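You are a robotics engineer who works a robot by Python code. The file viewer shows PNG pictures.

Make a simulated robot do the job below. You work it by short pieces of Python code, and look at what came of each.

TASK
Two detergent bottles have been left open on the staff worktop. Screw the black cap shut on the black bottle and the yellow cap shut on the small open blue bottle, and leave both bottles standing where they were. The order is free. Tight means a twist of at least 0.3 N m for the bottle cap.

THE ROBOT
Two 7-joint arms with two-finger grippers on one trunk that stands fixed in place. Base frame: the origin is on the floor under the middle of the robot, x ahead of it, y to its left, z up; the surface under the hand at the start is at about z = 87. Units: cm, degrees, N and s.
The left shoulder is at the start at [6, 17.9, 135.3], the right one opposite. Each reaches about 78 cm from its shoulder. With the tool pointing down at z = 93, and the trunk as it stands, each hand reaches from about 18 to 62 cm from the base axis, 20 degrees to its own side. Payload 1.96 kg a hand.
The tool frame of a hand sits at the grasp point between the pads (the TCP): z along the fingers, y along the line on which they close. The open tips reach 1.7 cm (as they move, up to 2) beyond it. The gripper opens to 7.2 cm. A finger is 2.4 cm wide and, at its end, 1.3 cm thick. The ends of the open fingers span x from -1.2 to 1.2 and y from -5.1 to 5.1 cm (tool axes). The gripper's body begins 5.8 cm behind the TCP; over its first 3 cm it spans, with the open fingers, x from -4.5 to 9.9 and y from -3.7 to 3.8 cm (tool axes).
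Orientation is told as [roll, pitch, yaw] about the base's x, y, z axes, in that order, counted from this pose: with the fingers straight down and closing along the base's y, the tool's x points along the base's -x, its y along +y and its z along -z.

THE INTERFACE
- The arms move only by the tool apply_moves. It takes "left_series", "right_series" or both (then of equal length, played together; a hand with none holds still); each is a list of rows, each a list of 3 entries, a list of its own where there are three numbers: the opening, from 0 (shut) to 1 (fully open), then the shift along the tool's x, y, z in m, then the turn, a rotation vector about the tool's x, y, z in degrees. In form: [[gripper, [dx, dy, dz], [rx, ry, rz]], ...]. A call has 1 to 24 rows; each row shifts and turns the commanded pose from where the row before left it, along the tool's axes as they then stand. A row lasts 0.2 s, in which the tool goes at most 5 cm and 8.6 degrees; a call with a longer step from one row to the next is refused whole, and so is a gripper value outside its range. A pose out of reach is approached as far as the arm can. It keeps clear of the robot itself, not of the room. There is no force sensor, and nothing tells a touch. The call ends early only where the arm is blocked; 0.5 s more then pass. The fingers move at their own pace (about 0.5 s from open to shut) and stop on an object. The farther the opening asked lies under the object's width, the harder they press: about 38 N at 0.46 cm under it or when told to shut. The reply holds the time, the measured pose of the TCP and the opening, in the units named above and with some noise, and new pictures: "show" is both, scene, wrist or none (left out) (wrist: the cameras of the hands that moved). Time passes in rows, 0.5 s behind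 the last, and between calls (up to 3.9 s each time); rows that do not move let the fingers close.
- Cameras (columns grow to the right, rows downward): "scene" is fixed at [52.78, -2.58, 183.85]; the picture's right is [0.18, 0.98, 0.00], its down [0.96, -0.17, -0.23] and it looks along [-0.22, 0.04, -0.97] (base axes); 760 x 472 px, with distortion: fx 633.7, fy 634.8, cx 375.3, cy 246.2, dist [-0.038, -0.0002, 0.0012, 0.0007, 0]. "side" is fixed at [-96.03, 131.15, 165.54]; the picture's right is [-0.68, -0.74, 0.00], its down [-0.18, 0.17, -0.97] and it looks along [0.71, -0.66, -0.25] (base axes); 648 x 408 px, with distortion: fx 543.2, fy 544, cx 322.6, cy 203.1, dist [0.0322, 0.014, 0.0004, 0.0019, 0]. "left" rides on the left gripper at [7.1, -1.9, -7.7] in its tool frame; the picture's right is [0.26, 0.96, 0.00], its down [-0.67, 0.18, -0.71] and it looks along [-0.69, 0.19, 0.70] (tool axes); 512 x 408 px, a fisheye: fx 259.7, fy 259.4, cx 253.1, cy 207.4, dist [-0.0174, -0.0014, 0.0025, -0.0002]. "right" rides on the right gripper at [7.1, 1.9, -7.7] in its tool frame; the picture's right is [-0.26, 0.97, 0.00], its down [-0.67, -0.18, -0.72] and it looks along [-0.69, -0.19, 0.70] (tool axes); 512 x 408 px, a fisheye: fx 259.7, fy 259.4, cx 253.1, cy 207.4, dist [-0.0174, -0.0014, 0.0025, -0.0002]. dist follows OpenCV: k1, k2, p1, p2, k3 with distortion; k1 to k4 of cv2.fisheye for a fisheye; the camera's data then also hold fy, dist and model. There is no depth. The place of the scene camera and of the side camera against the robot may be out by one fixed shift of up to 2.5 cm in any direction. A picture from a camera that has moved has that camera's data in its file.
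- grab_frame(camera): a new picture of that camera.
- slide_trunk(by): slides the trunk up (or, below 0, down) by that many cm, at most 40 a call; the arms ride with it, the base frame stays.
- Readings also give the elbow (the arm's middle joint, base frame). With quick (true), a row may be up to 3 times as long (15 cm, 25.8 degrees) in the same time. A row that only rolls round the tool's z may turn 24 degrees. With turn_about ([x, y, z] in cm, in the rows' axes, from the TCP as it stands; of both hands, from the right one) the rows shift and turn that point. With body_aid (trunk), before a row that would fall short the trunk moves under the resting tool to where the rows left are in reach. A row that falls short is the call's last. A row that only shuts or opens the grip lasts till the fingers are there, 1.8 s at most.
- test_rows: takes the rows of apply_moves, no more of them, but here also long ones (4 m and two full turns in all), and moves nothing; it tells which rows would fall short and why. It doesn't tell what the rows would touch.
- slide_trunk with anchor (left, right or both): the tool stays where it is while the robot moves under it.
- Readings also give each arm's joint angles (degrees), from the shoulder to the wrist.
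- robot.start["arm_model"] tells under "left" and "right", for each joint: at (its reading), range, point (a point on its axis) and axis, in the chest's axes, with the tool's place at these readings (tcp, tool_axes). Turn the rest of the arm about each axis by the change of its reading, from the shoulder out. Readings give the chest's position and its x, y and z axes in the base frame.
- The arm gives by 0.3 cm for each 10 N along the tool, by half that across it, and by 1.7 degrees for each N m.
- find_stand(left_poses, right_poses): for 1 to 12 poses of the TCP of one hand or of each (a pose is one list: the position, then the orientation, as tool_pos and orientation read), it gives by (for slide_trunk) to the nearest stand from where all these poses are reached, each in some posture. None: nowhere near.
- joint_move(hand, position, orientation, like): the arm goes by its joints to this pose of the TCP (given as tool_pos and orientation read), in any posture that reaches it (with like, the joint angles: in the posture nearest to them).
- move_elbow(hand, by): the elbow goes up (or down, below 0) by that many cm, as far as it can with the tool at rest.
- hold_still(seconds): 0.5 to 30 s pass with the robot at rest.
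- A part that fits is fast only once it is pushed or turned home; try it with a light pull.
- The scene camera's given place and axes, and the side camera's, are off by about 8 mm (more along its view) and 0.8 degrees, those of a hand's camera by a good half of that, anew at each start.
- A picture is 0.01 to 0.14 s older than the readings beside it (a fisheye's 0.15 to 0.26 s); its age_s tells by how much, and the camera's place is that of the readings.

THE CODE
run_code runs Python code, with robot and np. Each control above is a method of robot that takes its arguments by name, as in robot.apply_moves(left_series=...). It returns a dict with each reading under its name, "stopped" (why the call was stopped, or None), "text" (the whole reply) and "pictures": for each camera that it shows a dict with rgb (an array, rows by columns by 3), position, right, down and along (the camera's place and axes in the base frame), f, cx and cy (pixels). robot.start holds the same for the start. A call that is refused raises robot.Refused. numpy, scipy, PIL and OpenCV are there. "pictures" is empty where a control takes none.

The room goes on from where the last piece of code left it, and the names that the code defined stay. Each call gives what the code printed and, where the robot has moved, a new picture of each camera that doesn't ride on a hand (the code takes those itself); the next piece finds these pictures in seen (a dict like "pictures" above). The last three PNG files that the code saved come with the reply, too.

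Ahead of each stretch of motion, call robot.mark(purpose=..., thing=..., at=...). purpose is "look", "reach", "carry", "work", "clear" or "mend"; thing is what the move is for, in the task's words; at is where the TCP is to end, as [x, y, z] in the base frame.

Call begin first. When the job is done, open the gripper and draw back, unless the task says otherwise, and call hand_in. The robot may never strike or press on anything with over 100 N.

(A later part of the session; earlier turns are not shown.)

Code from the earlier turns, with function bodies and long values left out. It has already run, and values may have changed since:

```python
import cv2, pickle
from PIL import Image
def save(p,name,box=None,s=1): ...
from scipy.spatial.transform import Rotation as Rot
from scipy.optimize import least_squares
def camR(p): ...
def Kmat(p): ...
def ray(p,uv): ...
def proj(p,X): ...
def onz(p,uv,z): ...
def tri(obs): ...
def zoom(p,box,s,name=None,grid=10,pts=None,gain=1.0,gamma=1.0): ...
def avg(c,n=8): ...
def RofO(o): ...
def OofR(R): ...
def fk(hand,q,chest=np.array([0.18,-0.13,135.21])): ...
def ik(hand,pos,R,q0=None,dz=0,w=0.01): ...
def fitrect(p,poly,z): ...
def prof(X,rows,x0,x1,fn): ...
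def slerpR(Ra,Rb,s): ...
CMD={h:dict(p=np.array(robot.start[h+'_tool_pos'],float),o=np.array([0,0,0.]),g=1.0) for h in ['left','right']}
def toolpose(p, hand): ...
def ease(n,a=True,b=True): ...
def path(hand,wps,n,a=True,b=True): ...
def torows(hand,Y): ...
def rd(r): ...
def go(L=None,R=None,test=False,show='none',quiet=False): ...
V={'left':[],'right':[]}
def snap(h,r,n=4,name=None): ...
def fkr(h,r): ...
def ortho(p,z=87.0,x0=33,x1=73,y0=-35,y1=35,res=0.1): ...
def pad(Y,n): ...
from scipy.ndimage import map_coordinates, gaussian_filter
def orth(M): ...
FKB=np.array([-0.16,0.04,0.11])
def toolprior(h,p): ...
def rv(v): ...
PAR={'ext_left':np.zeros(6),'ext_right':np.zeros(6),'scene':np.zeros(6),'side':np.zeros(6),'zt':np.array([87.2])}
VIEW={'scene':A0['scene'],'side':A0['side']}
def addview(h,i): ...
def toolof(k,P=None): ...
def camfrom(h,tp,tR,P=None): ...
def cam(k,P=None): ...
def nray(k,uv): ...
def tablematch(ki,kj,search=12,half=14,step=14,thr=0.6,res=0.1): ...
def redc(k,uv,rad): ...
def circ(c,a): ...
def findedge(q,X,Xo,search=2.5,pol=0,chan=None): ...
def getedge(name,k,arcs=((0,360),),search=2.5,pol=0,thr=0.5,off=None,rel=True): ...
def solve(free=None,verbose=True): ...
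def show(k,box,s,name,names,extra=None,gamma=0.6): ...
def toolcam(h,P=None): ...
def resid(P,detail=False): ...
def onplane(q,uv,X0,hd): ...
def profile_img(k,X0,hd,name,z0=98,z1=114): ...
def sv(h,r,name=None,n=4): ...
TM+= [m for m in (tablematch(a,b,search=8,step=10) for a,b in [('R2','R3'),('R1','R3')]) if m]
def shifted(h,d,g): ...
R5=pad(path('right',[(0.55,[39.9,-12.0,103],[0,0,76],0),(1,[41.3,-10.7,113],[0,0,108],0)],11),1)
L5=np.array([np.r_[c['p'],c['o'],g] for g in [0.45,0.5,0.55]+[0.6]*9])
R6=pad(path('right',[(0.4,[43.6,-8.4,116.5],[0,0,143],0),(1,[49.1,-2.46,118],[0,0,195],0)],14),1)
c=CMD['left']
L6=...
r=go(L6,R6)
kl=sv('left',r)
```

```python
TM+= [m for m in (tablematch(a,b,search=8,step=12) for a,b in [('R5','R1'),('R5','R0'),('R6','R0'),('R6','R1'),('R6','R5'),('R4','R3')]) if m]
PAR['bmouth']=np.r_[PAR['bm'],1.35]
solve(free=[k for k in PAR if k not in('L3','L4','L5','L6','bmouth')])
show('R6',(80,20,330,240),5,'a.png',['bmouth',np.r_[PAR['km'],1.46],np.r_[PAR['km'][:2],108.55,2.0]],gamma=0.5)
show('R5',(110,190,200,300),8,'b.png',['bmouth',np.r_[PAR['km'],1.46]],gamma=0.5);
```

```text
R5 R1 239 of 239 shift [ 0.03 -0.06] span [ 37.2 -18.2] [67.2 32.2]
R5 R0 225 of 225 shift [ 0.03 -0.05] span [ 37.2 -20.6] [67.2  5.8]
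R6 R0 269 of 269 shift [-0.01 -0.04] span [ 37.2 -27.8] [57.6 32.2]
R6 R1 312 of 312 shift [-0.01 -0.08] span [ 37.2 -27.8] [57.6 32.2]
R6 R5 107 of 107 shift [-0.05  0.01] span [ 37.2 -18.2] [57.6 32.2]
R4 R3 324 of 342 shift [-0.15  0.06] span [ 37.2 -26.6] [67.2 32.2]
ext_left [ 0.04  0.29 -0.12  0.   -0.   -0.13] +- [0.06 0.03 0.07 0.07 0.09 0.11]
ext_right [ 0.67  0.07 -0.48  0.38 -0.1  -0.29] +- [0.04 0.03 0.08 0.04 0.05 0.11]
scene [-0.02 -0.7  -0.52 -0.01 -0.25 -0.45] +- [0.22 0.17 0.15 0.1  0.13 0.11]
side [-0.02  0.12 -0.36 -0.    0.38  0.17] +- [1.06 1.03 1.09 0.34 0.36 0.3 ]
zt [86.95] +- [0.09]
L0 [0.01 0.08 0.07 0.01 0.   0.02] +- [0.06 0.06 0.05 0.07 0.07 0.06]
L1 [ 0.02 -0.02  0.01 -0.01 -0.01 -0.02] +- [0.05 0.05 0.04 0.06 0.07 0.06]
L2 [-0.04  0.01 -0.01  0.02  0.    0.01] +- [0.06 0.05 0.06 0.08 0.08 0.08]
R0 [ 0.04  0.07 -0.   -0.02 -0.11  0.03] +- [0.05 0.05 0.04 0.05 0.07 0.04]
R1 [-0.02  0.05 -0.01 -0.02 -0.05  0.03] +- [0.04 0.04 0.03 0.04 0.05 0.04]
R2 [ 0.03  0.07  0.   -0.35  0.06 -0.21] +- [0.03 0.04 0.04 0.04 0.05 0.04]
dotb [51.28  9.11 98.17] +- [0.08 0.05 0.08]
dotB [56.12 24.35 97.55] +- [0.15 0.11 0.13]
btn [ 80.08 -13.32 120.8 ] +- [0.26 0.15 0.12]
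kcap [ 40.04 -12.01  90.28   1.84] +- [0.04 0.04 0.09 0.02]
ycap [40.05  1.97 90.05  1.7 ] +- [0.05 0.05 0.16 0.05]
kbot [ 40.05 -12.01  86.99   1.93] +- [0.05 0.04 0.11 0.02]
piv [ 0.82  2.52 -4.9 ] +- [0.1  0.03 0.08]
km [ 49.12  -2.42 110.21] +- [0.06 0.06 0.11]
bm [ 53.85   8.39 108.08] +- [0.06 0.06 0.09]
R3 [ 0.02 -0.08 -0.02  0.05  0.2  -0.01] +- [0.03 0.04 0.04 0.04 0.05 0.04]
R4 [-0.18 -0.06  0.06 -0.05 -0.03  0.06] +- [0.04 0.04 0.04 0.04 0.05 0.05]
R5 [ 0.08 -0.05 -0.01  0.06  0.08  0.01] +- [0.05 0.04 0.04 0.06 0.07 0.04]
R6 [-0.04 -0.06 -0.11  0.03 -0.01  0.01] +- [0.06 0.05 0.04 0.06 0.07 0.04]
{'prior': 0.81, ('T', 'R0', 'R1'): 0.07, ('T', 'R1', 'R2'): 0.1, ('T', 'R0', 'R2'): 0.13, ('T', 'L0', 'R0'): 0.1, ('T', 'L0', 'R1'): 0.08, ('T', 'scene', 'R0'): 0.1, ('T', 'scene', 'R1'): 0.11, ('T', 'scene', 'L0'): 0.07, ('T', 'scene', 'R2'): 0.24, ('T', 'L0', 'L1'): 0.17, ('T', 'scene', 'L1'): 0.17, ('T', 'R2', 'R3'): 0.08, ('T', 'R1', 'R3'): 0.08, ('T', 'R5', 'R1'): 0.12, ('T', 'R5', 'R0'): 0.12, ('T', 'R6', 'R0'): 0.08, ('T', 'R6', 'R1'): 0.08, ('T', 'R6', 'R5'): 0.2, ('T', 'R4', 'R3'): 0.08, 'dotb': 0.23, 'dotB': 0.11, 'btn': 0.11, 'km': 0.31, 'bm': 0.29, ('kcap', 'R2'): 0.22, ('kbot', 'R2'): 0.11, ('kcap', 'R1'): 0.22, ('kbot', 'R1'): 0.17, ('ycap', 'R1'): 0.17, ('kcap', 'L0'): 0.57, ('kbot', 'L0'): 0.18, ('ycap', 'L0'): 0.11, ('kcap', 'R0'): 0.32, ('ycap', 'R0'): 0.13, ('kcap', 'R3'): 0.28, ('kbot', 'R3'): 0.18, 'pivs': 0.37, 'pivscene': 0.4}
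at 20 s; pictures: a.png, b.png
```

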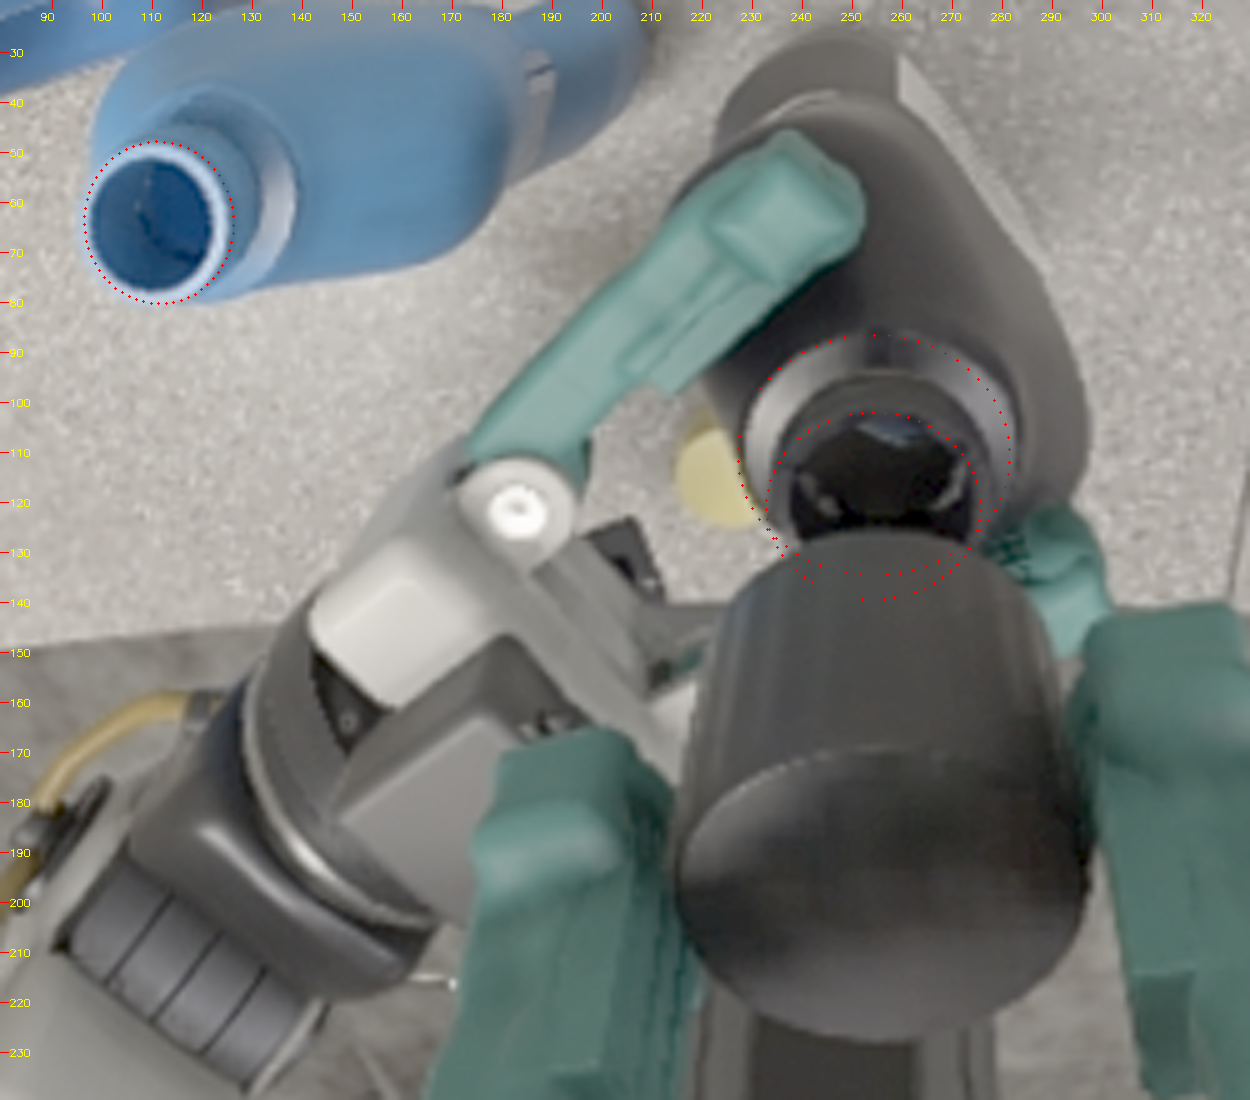

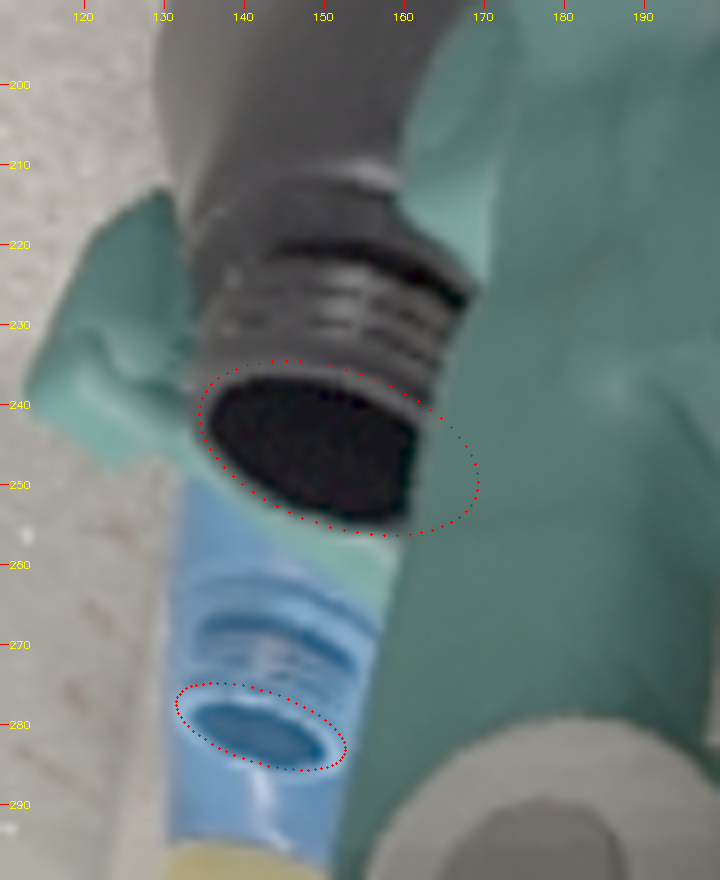

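```python
def fitcirc(obs,c0,free=(0,1),its=2):
    """obs: list of (camera, arcs, pol, search); horizontal circle"""
    c=np.array(c0,float); free=list(free)
    for it in range(its):
        D=[]
        for q,arcs,pol,search in obs:
            a0=np.degrees(np.arctan2(q['position'][1]-c[1],q['position'][0]-c[0]))
            for lo,hi in arcs:
                a=np.radians(np.arange(lo,hi,6.)+a0); e,st=findedge(q,circ(c,a),circ(c+[0,0,0,.1],a),search if it==0 else 1.5,pol); m=st>0.3
                D.append((q,a[m],e[m]))
        def f(x):
            cc=c.copy(); cc[free]=x; o=[]
            for q,a,e in D:
                uv=proj(q,circ(cc,a)); t=proj(q,circ(cc,a+0.01))-uv; t/=np.linalg.norm(t,axis=1)[:,None]; o.append((e-uv)[:,0]*t[:,1]-(e-uv)[:,1]*t[:,0])
            return np.concatenate(o)
        s=least_squares(f,c[free],loss='soft_l1',f_scale=0.4); c[free]=s.x
    print('circle',c,'rms',np.sqrt(np.mean(f(s.x)**2)).round(2),len(s.fun)); return c
km_in=fitcirc([(cam('R6'),((25,115),(-115,-25)),1,2),(cam('R5'),((-100,30),),1,2)],[49.12,-2.5,110.2,1.25],free=(0,1,3))
km_in6=fitcirc([(cam('R6'),((25,115),(-115,-25)),1,2)],km_in,free=(0,1,3))
col=fitcirc([(cam('R6'),((15,85),(-85,-15)),-1,2)],[49.12,-2.5,108.5,2.0],free=(0,1,3))
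bm_in=fitcirc([(cam('R6'),((0,360),),1,2),(cam('R5'),((0,360),),1,1.5),(cam('scene'),((-60,60),),1,1.2)],[53.85,8.39,108.08,1.15],free=(0,1,2,3))
# cap in the tool frame
def capfit(k,h=3.29,rt=1.84,rb=1.93):
    q=toolcam('right'); q['rgb']=VIEW[k]['rgb']
    b=fitcirc([(q,((-65,66),),1 if rb>1.85 else 0,3)],[0,0,h+0.04,rb],free=(0,1)); t=fitcirc([(q,((115,246),),1 if rb>1.85 else 0,3)],[0,0,0.04,rt],free=(0,1)); return b,t
for k in ['R3','R4','R5','R6']: print(k); capfit(k)
tp,tR=toolof('R6'); print(tp,OofR(tR))
# left view: cap bottom and neck
qL=cam('L6'); cb=fitcirc([(qL,((-80,20),(60,110)),0,3)],[49.2,-2.5,tp[2]-3.33,1.93],free=(0,1)); nk=fitcirc([(qL,((-70,-20),),0,3),(qL,((20,75),),0,3)],[49.12,-2.5,110.2,1.46],free=(0,1))
cbi=fitcirc([(qL,((-150,130),),1,3)],[cb[0],cb[1],cb[2],1.68],free=(0,1,3))
show('L6',(170,200,290,320),8,'b.png',[cb,nk,cbi],gamma=0.45)
show('R6',(210,70,310,150),10,'a.png',[km_in,col],gamma=0.45);
```

```text
circle [ 49.22  -2.52 110.2    1.23] rms 0.62 42
circle [ 49.17  -2.54 110.2    1.26] rms 0.35 29
circle [ 49.15  -2.54 108.5    2.02] rms 0.24 24
circle [ 53.87   8.39 108.2    1.1 ] rms 0.26 140
R3
circle [-0.07  0.03  3.33  1.93] rms 0.09 22
circle [-0.07  0.03  0.04  1.84] rms 0.14 22
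R4
circle [-0.02  0.01  3.33  1.93] rms 0.13 22
circle [-0.01  0.02  0.04  1.84] rms 0.23 22
R5
circle [-0.01 -0.01  3.33  1.93] rms 0.31 22
circle [-0.02  0.03  0.04  1.84] rms 0.6 21
R6
circle [0.04 0.13 3.33 1.93] rms 0.77 12
circle [-0.02 -0.    0.04  1.84] rms 0.23 11
[ 49.22  -2.51 118.09] [  -0.02    0.16 -165.1 ]
circle [ 49.18  -2.58 114.76   1.93] rms 0.54 23
circle [ 49.16  -2.53 110.2    1.46] rms 0.85 18
circle [ 49.18  -2.54 114.76   1.87] rms 0.49 37
at 20 s; pictures: b.png, a.png
```

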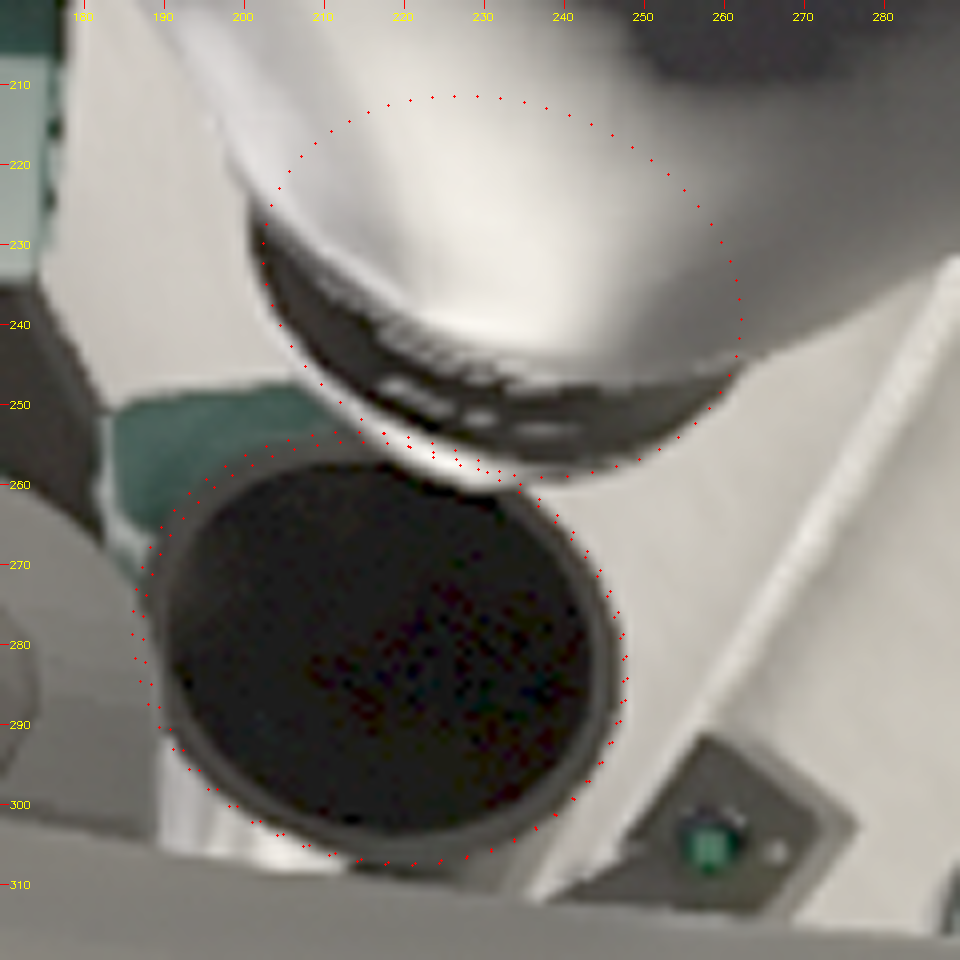

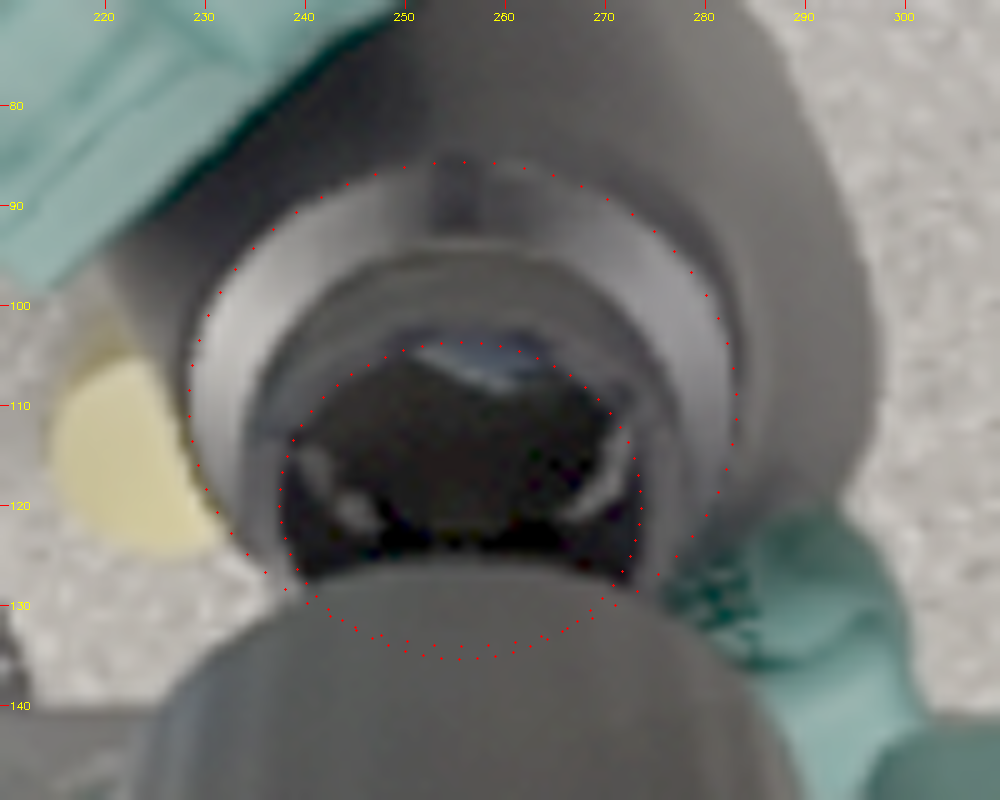

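```python
xy=np.array([49.06,-2.48])
R7=np.array([np.r_[xy,z,0,0,195,0] for z in [117.3,116.1,114.9,114.0,113.4,112.9,112.55,112.3,112.3]])
r=go(None,R7)
def st(r):
    for h in V:
        p,R=fkr(h,r); p=p-FKB; R=rv([0,0.1,0])@R; c=CMD[h]
        print(h,'fk-cmd',p-c['p'],np.degrees(Rot.from_matrix(R@RofO(c['o']).T).as_rotvec()),'read-cmd',np.array(r[h+'_tool_pos'])-c['p'],np.degrees(Rot.from_matrix(RofO(r[h+'_orientation'])@RofO(c['o']).T).as_rotvec()),r[h+'_grip_width'])
st(r)
kl=sv('left',r); kr=sv('right',r)
zoom(VIEW[kr],(130,40,380,260),4,'r.png',gamma=0.5); zoom(VIEW[kl],(120,140,380,330),4,'l.png',gamma=0.5);
```

```text
time: 21.6
left_tool_pos: [49.16, -2.46, 107.72]
left_orientation: [-0.2, -88.0, -55.7]
left_grip_width: 5.67
left_joint angles: [-1.8, 92.9, 6.3, 82.8, -54.6, -80.4, -0.3]
left_elbow: [32.92, 16.53, 139.13]
right_tool_pos: [49.17, -2.32, 112.61]
right_orientation: [0.0, 0.1, -165.2]
right_grip_width: 3.85
right_joint angles: [6.3, 65.9, 35.4, 86.7, -49.7, 43.8, -144.7]
right_elbow: [32.02, -18.76, 152.62]
right joints allow a turn about the tool's z of: [360.0, -30.0]
trunk travel left (down, up): [-98.6, 0.4]
chest position: [0.32, -0.06, 144.05]
chest axes: [[1.0, 0.0, -0.0016], [0.0, 1.0, -0.0002], [0.0016, 0.0002, 1.0]]
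left cmd [ 49.38  -2.49 107.25] [  0. -88. -56.] 0.775
right cmd [ 49.06  -2.48 112.3 ] [  0.   0. 195.] 0.0
left fk-cmd [-0.09 -0.06  0.49] [0.05 0.01 0.12] read-cmd [-0.22  0.03  0.47] [-0.    0.01  0.1 ] 5.67
right fk-cmd [ 0.16 -0.06  0.34] [ 0.07 -0.08 -0.15] read-cmd [0.11 0.16 0.31] [ 0.03 -0.1  -0.2 ] 3.85
left 7 cam in tool [ 7.11 -2.04 -7.68]
L7 tool [ 49.2   -2.52 107.72] [ 0.56 -0.83 -0.04]
right 7 cam in tool [ 7.11  2.06 -7.6 ]
R7 tool [ 49.21  -2.46 112.61] [  -0.01    0.09 -165.15]
at 22 s; pictures: scene, side, r.png, l.png
```

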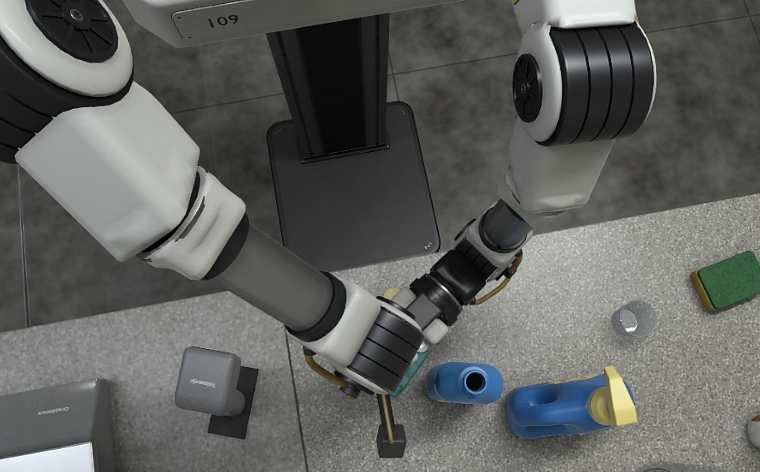

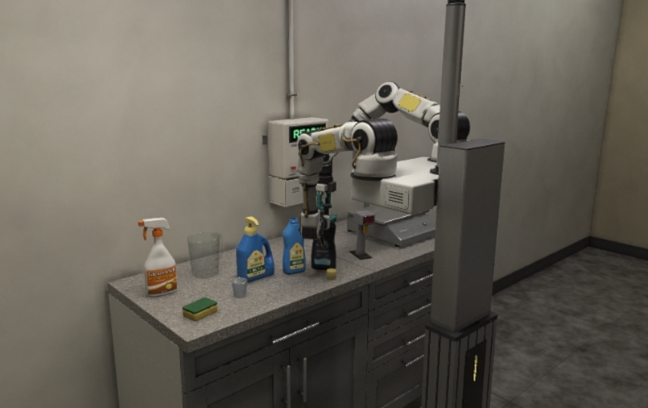

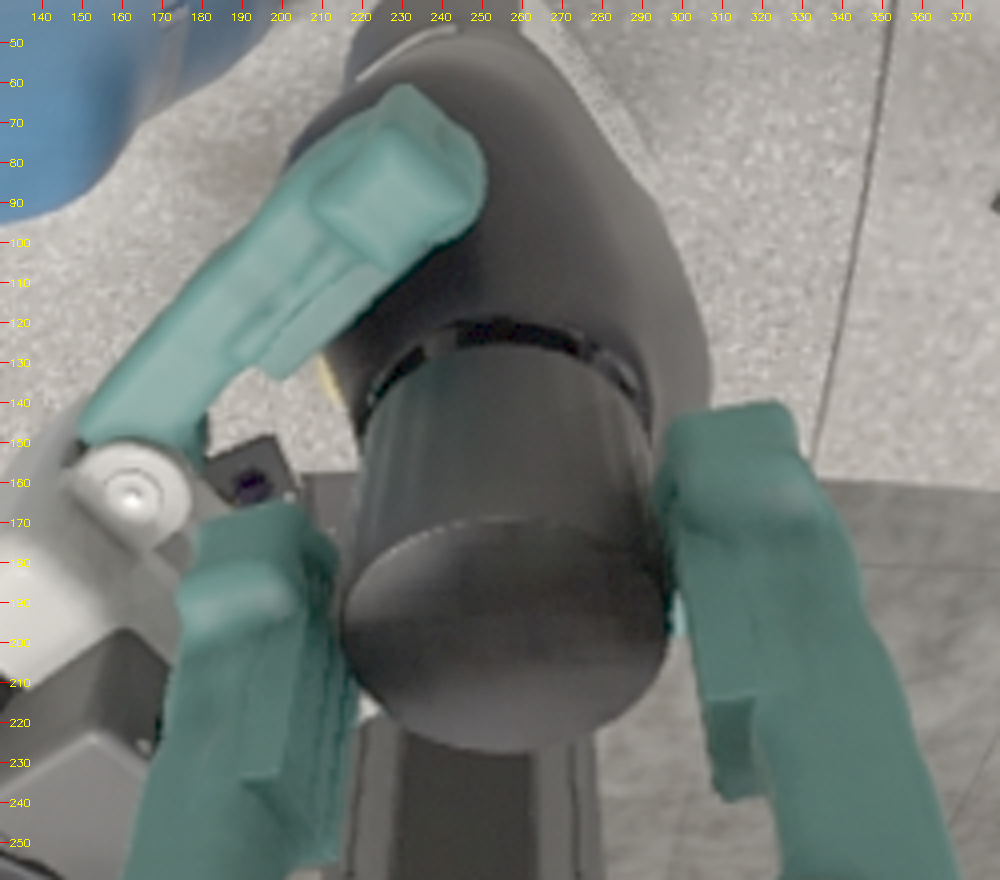

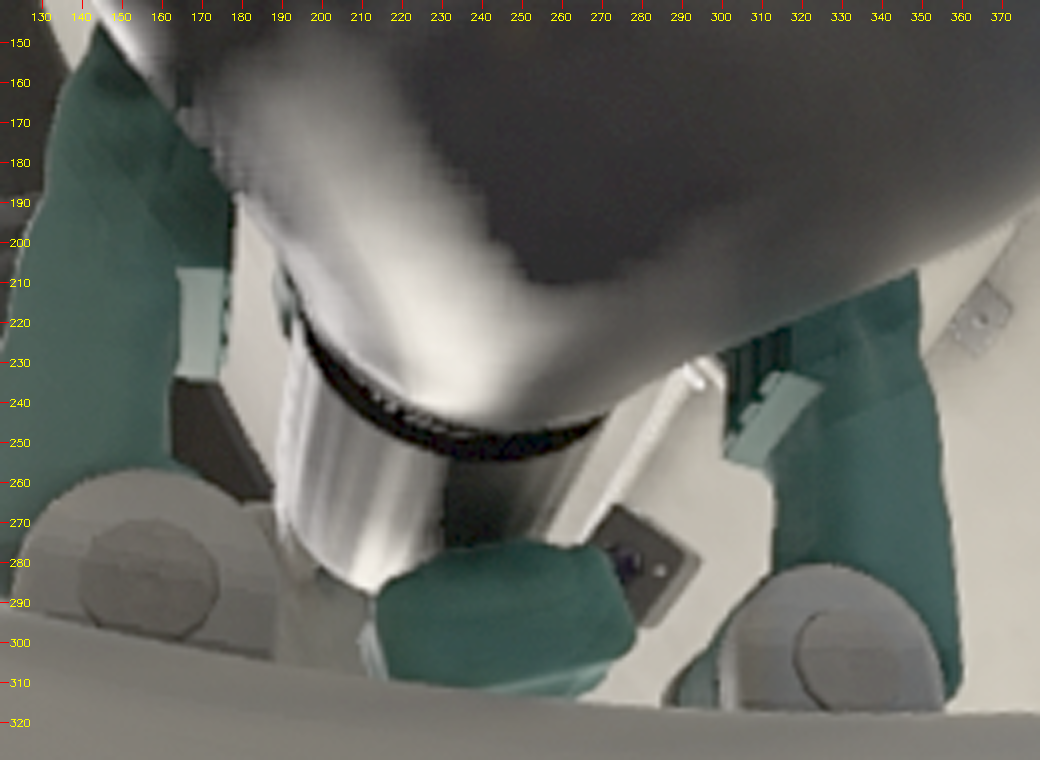

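```python
def turn(deg,step=15,dz=0,tail=1):
    c=CMD['right']; Y=[]; p=c['p'].copy(); o=c['o'].copy(); done=0
    if dz:
        a=min(8,deg); p[2]-=dz; done=a; Y.append(np.r_[p,o-[0,0,done],c['g']])
    n=int(np.ceil((deg-done)/step))
    for i in range(n): Y.append(np.r_[p,o-[0,0,done+(deg-done)*(i+1)/n],c['g']])
    return pad(np.array(Y),tail)
def look2(r,save=True):
    global kl,kr
    kl=sv('left',r); kr=sv('right',r)
    if save:
        zoom(VIEW[kr],(100,0,420,260),3,'r.png',gamma=0.5,grid=20); zoom(VIEW[kl],(60,0,460,330),2,'l.png',gamma=0.5,grid=20)
robot.mark(purpose='work',thing='black cap',at=[49.15,-2.5,112.1])
Y=turn(180,step=16,dz=0.3); go(None,Y,test=True)
r=go(None,Y); st(r); look2(r)
```

```text
right_series 13 max step 0.003 15.6
every row is in reach
time: 24.6
left_tool_pos: [49.16, -2.47, 107.72]
left_orientation: [2.7, -88.2, -58.5]
left_grip_width: 5.67
left_joint angles: [-1.8, 93.2, 6.3, 82.5, -54.7, -80.6, -0.3]
left_elbow: [32.57, 16.67, 138.94]
right_tool_pos: [49.1, -2.52, 112.37]
right_orientation: [0.0, 0.0, 15.2]
right_grip_width: 3.85
right_joint angles: [-19.2, 58.9, 0.6, 86.3, -0.9, 34.8, 4.9]
right_elbow: [29.34, -9.42, 154.97]
right joints allow a turn about the tool's z of: [200.0, -210.0]
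trunk travel left (down, up): [-98.6, 0.4]
chest position: [0.15, 0.11, 144.14]
chest axes: [[1.0, 0.0, -0.0013], [0.0, 1.0, -0.0004], [0.0013, 0.0004, 1.0]]
left cmd [ 49.38  -2.49 107.25] [  0. -88. -56.] 0.775
right cmd [ 49.06  -2.48 112.  ] [ 0.  0. 15.] 0.0
left fk-cmd [-0.3   0.09  0.52] [-0.12 -0.13  0.05] read-cmd [-0.22  0.02  0.47] [-0.12 -0.18  0.2 ] 5.67
right fk-cmd [0.02 0.04 0.51] [-0.04  0.1   0.35] read-cmd [ 0.04 -0.04  0.37] [0.  0.  0.2] 3.85
left 8 cam in tool [ 7.28 -2.04 -7.71]
L8 tool [ 49.09  -2.44 107.69] [ 0.56 -0.83 -0.03]
right 8 cam in tool [ 7.16  1.86 -7.71]
R8 tool [ 49.07  -2.5  112.45] [ 0.    0.04 15.29]
at 25 s; pictures: scene, side, r.png, l.png
```

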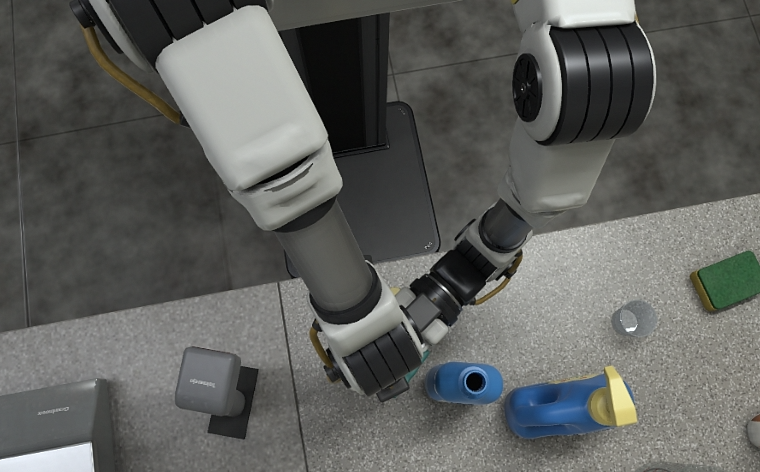

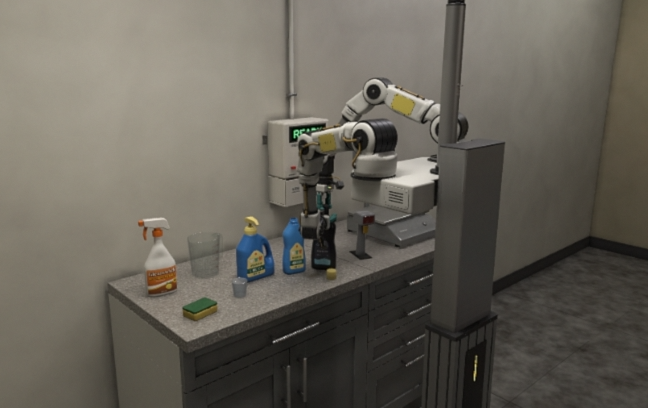

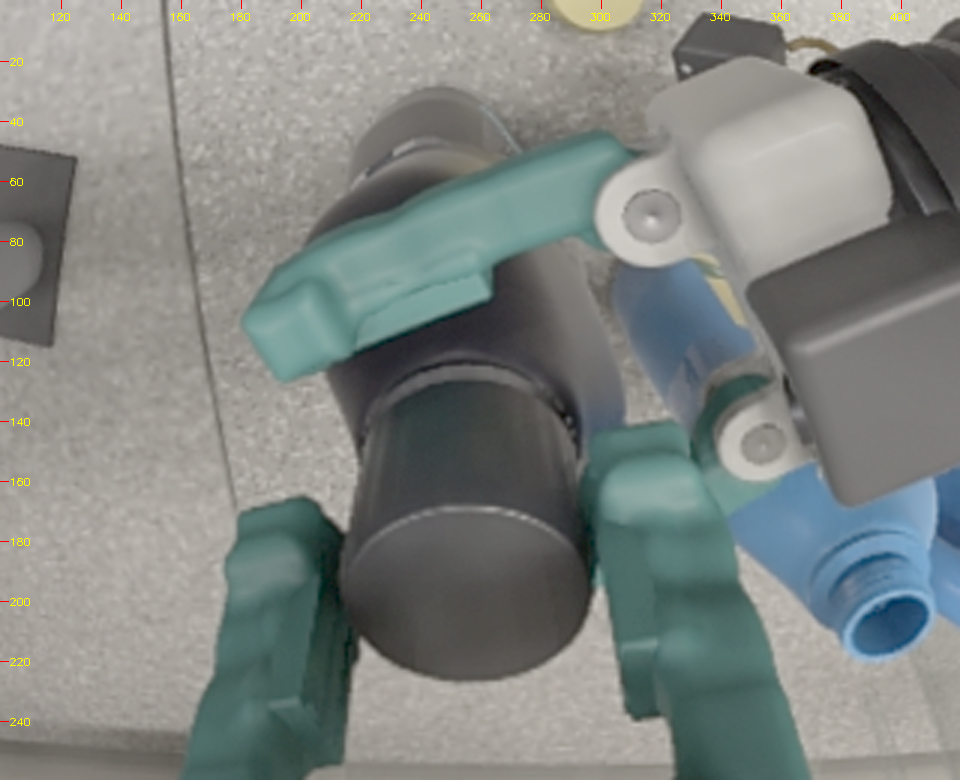

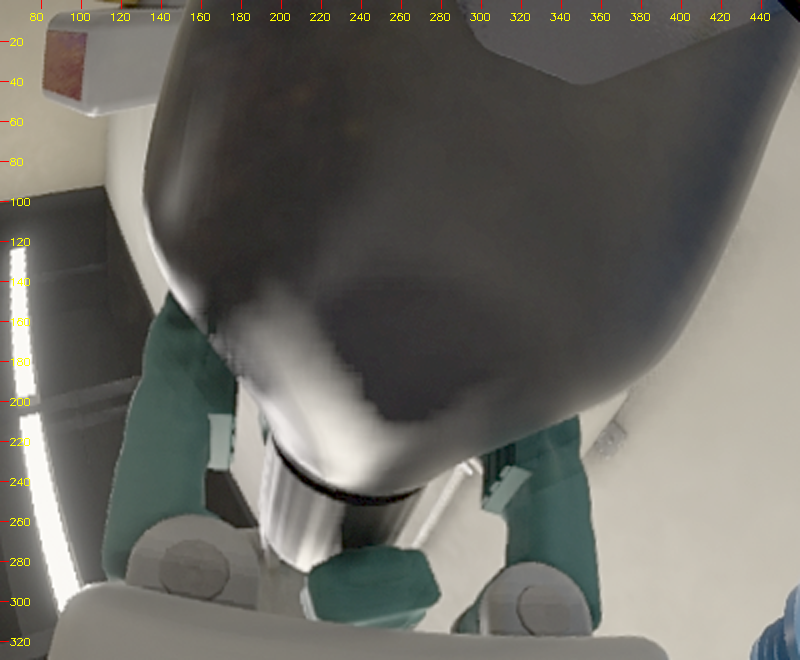

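```python
def track(ka,kb,box,m=25):
    x0,y0,x1,y1=box
    def g(k):
        a=np.sqrt(VIEW[k]['rgb'].astype(np.float32)); a=a[...,2]-0.6*a[...,0]; return gaussian_filter(a,1)-gaussian_filter(a,6)
    A=g(ka)[y0:y1,x0:x1]; Y0=max(0,y0-m); B=g(kb)[Y0:y1+m,x0-m:x1+m]
    s=cv2.matchTemplate(B,A,cv2.TM_CCOEFF_NORMED); u,v=np.unravel_index(s.argmax(),s.shape)
    du=dv=0
    if 0<u<s.shape[0]-1: du=0.5*(s[u-1,v]-s[u+1,v])/(s[u-1,v]-2*s[u,v]+s[u+1,v])
    if 0<v<s.shape[1]-1: dv=0.5*(s[u,v-1]-s[u,v+1])/(s[u,v-1]-2*s[u,v]+s[u,v+1])
    return round(v+dv-m,2),round(u+du+Y0-y0,2),round(float(s.max()),2)
LB=(290,8,390,52)
print('label shift',track('L6','L7',LB),track('L6','L8',LB))
Y=turn(90,step=16,dz=0.08)
r=go(None,Y); st(r); look2(r); print('label shift',track('L6',kl,LB))
```

```text
label shift (np.float64(-0.2), np.float64(0.24), 0.94) (np.float64(0.18), np.float64(0.57), 0.94)
time: 26.3
left_tool_pos: [49.15, -2.46, 107.71]
left_orientation: [3.6, -88.2, -59.6]
left_grip_width: 5.67
left_joint angles: [-1.8, 93.2, 6.3, 82.4, -54.7, -80.6, -0.3]
left_elbow: [32.57, 16.67, 138.94]
right_tool_pos: [49.19, -2.5, 112.41]
right_orientation: [-0.1, 0.0, -74.8]
right_grip_width: 3.85
right_joint angles: [-32.8, 60.9, -17.6, 86.1, 26.1, 37.1, 77.5]
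right_elbow: [27.79, -4.82, 154.08]
right joints allow a turn about the tool's z of: [110.0, -300.0]
trunk travel left (down, up): [-98.6, 0.4]
chest position: [0.13, 0.12, 144.14]
chest axes: [[1.0, 0.0, -0.0012], [0.0, 1.0, -0.0005], [0.0012, 0.0005, 1.0]]
left cmd [ 49.38  -2.49 107.25] [  0. -88. -56.] 0.775
right cmd [ 49.06  -2.48 111.92] [  0.   0. -75.] 0.0
left fk-cmd [-0.25  0.1   0.55] [-0.13 -0.23  0.07] read-cmd [-0.23  0.03  0.46] [-0.11 -0.21 -0.  ] 5.67
right fk-cmd [0.04 0.03 0.49] [0.02 0.12 0.19] read-cmd [ 0.13 -0.02  0.49] [-0.03  0.1   0.2 ] 3.85
left 9 cam in tool [ 7.28 -2.07 -7.69]
L9 tool [ 49.11  -2.44 107.71] [ 0.56 -0.83 -0.03]
right 9 cam in tool [ 7.14  1.78 -7.59]
R9 tool [ 49.1   -2.47 112.39] [ -0.08   0.05 -74.85]
label shift (np.float64(-1.01), np.float64(1.21), 0.94)
at 26 s; pictures: scene, side, r.png, l.png
```

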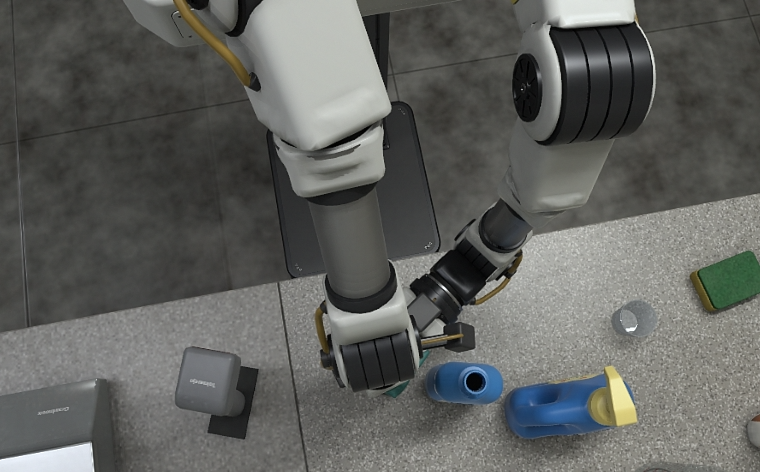

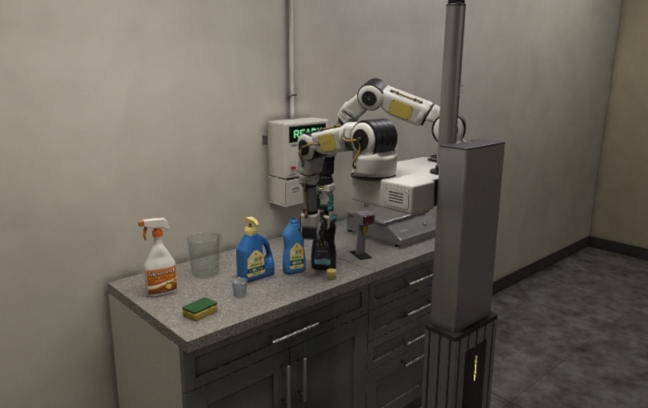

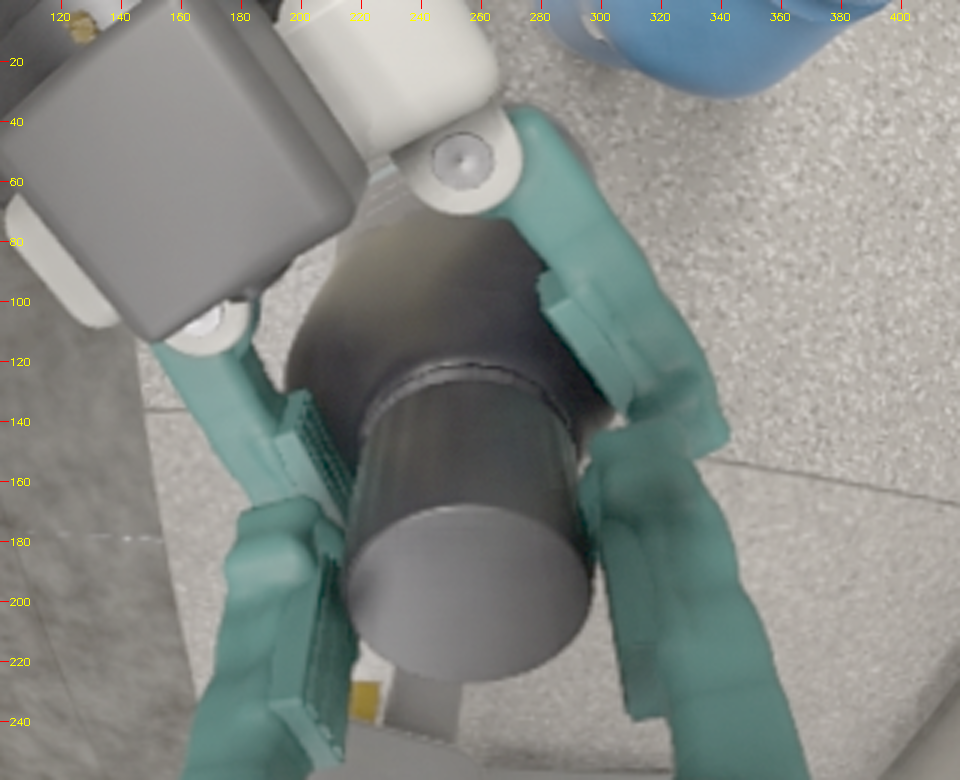

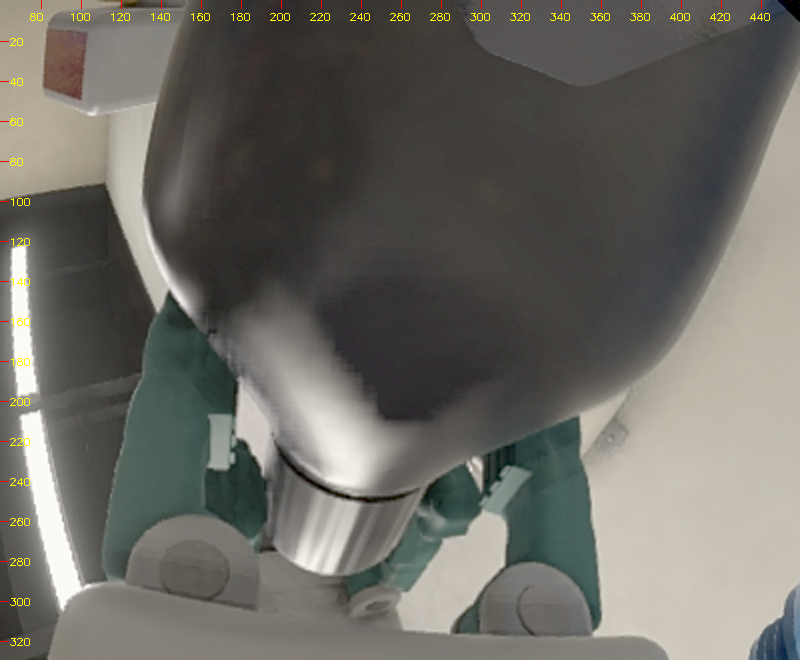

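```python
Y=turn(45,step=13,dz=0.05)
r=go(None,Y); st(r); look2(r); print('label shift',track('L6',kl,LB))
```

```text
time: 27.5
left_tool_pos: [49.15, -2.46, 107.71]
left_orientation: [3.9, -88.2, -59.9]
left_grip_width: 5.67
left_joint angles: [-1.8, 93.2, 6.3, 82.4, -54.7, -80.6, -0.3]
left_elbow: [32.57, 16.67, 138.94]
right_tool_pos: [49.19, -2.5, 112.36]
right_orientation: [0.0, 0.1, -119.9]
right_grip_width: 3.85
right_joint angles: [-38.9, 63.1, -26.0, 86.1, 37.9, 39.7, 115.3]
right_elbow: [27.03, -2.82, 153.32]
right joints allow a turn about the tool's z of: [70.0, -350.0]
trunk travel left (down, up): [-98.6, 0.4]
chest position: [0.13, 0.12, 144.14]
chest axes: [[1.0, 0.0, -0.0011], [0.0, 1.0, -0.0005], [0.0011, 0.0005, 1.0]]
left cmd [ 49.38  -2.49 107.25] [  0. -88. -56.] 0.775
right cmd [ 49.06  -2.48 111.87] [   0.    0. -120.] 0.0
left fk-cmd [-0.25  0.1   0.55] [-0.13 -0.24  0.07] read-cmd [-0.23  0.03  0.46] [-0.1  -0.22 -0.  ] 5.67
right fk-cmd [0.08 0.02 0.52] [0.08 0.03 0.28] read-cmd [ 0.13 -0.02  0.49] [ 0.09 -0.05  0.1 ] 3.85
left 10 cam in tool [ 7.28 -2.07 -7.69]
L10 tool [ 49.11  -2.44 107.71] [ 0.56 -0.83 -0.03]
right 10 cam in tool [ 7.17  1.89 -7.7 ]
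R10 tool [ 49.17  -2.45 112.38] [  -0.05    0.09 -119.79]
label shift (np.float64(-1.03), np.float64(1.22), 0.93)
at 28 s; pictures: scene, side, r.png, l.png
```

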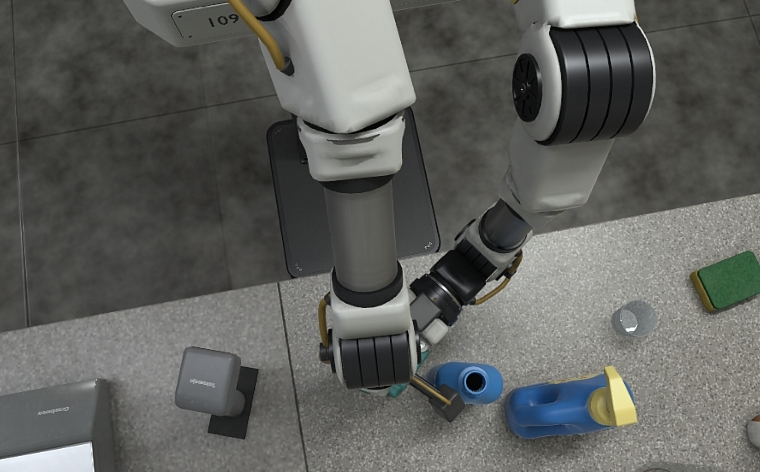

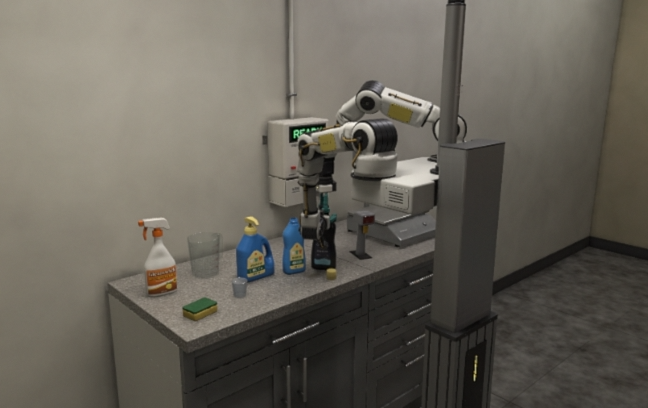

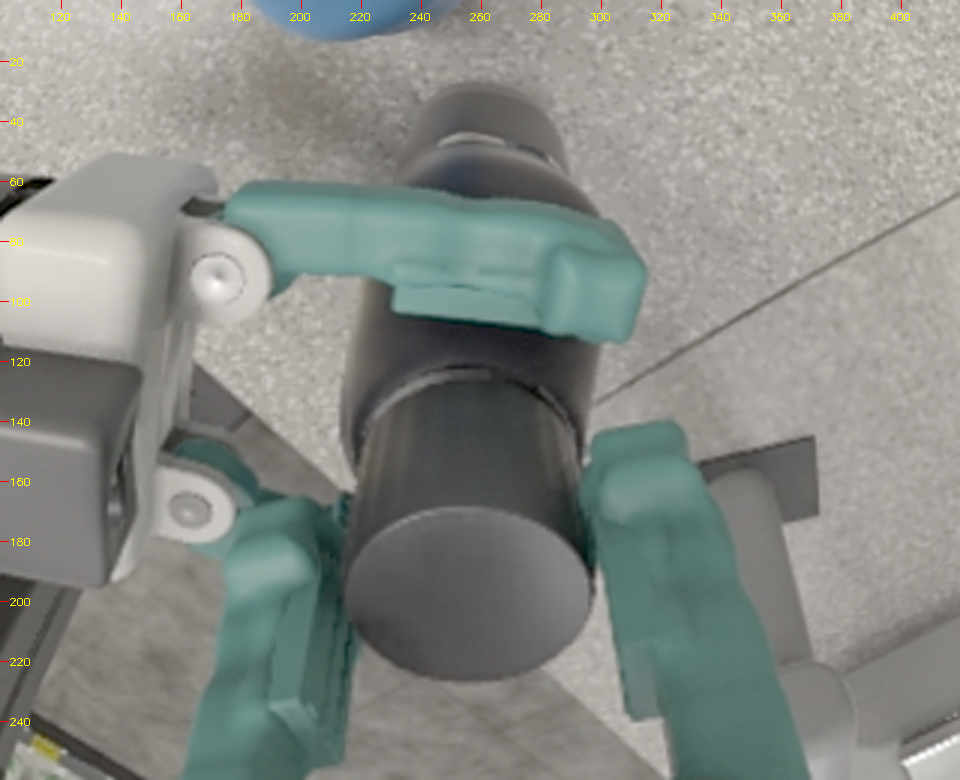

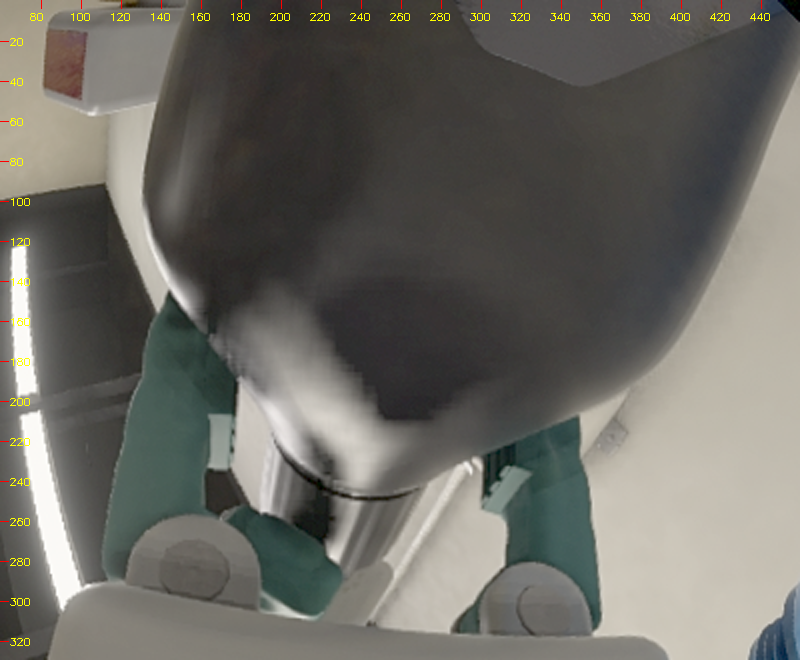

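```python
def strip(keys,box,s=6,name='a.png',gamma=0.5): Image.fromarray(np.hstack([zoom(VIEW[k],box,s,gamma=gamma) for k in keys])).save(name)
Y=turn(35,step=12,dz=0.0)
r=go(None,Y); st(r); look2(r,False); print('label shift',track('L6',kl,LB))
strip(['L7','L8','L9','L10',kl],(205,225,265,290),5)
strip(['R7','R8','R9','R10',kr],(215,110,300,185),4,'b.png')
```

```text
time: 28.6
left_tool_pos: [49.15, -2.46, 107.71]
left_orientation: [4.0, -88.3, -59.8]
left_grip_width: 5.67
left_joint angles: [-1.8, 93.2, 6.3, 82.4, -54.7, -80.6, -0.3]
left_elbow: [32.57, 16.67, 138.94]
right_tool_pos: [49.16, -2.4, 112.18]
right_orientation: [-0.2, 0.1, -154.8]
right_grip_width: 3.85
right_joint angles: [-43.2, 65.2, -31.9, 86.2, 45.9, 42.1, 146.0]
right_elbow: [26.2, -1.39, 152.39]
right joints allow a turn about the tool's z of: [30.0, -360.0]
trunk travel left (down, up): [-98.6, 0.4]
chest position: [0.14, 0.13, 144.15]
chest axes: [[1.0, 0.0, -0.0012], [0.0, 1.0, -0.0006], [0.0012, 0.0006, 1.0]]
left cmd [ 49.38  -2.49 107.25] [  0. -88. -56.] 0.775
right cmd [ 49.06  -2.48 111.87] [   0.    0. -155.] 0.0
left fk-cmd [-0.24  0.11  0.56] [-0.13 -0.23  0.07] read-cmd [-0.23  0.03  0.46] [-0.19 -0.27  0.2 ] 5.67
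right fk-cmd [0.03 0.09 0.49] [ 0.13 -0.    0.22] read-cmd [0.1  0.08 0.31] [ 0.22 -0.01  0.2 ] 3.85
left 11 cam in tool [ 7.27 -2.04 -7.71]
L11 tool [ 49.11  -2.43 107.71] [ 0.56 -0.83 -0.03]
right 11 cam in tool [ 7.06  1.96 -7.71]
R11 tool [ 49.13  -2.4  112.27] [  -0.13    0.1  -154.83]
label shift (np.float64(-0.95), np.float64(1.29), 0.93)
at 29 s; pictures: scene, side, a.png, b.png
```

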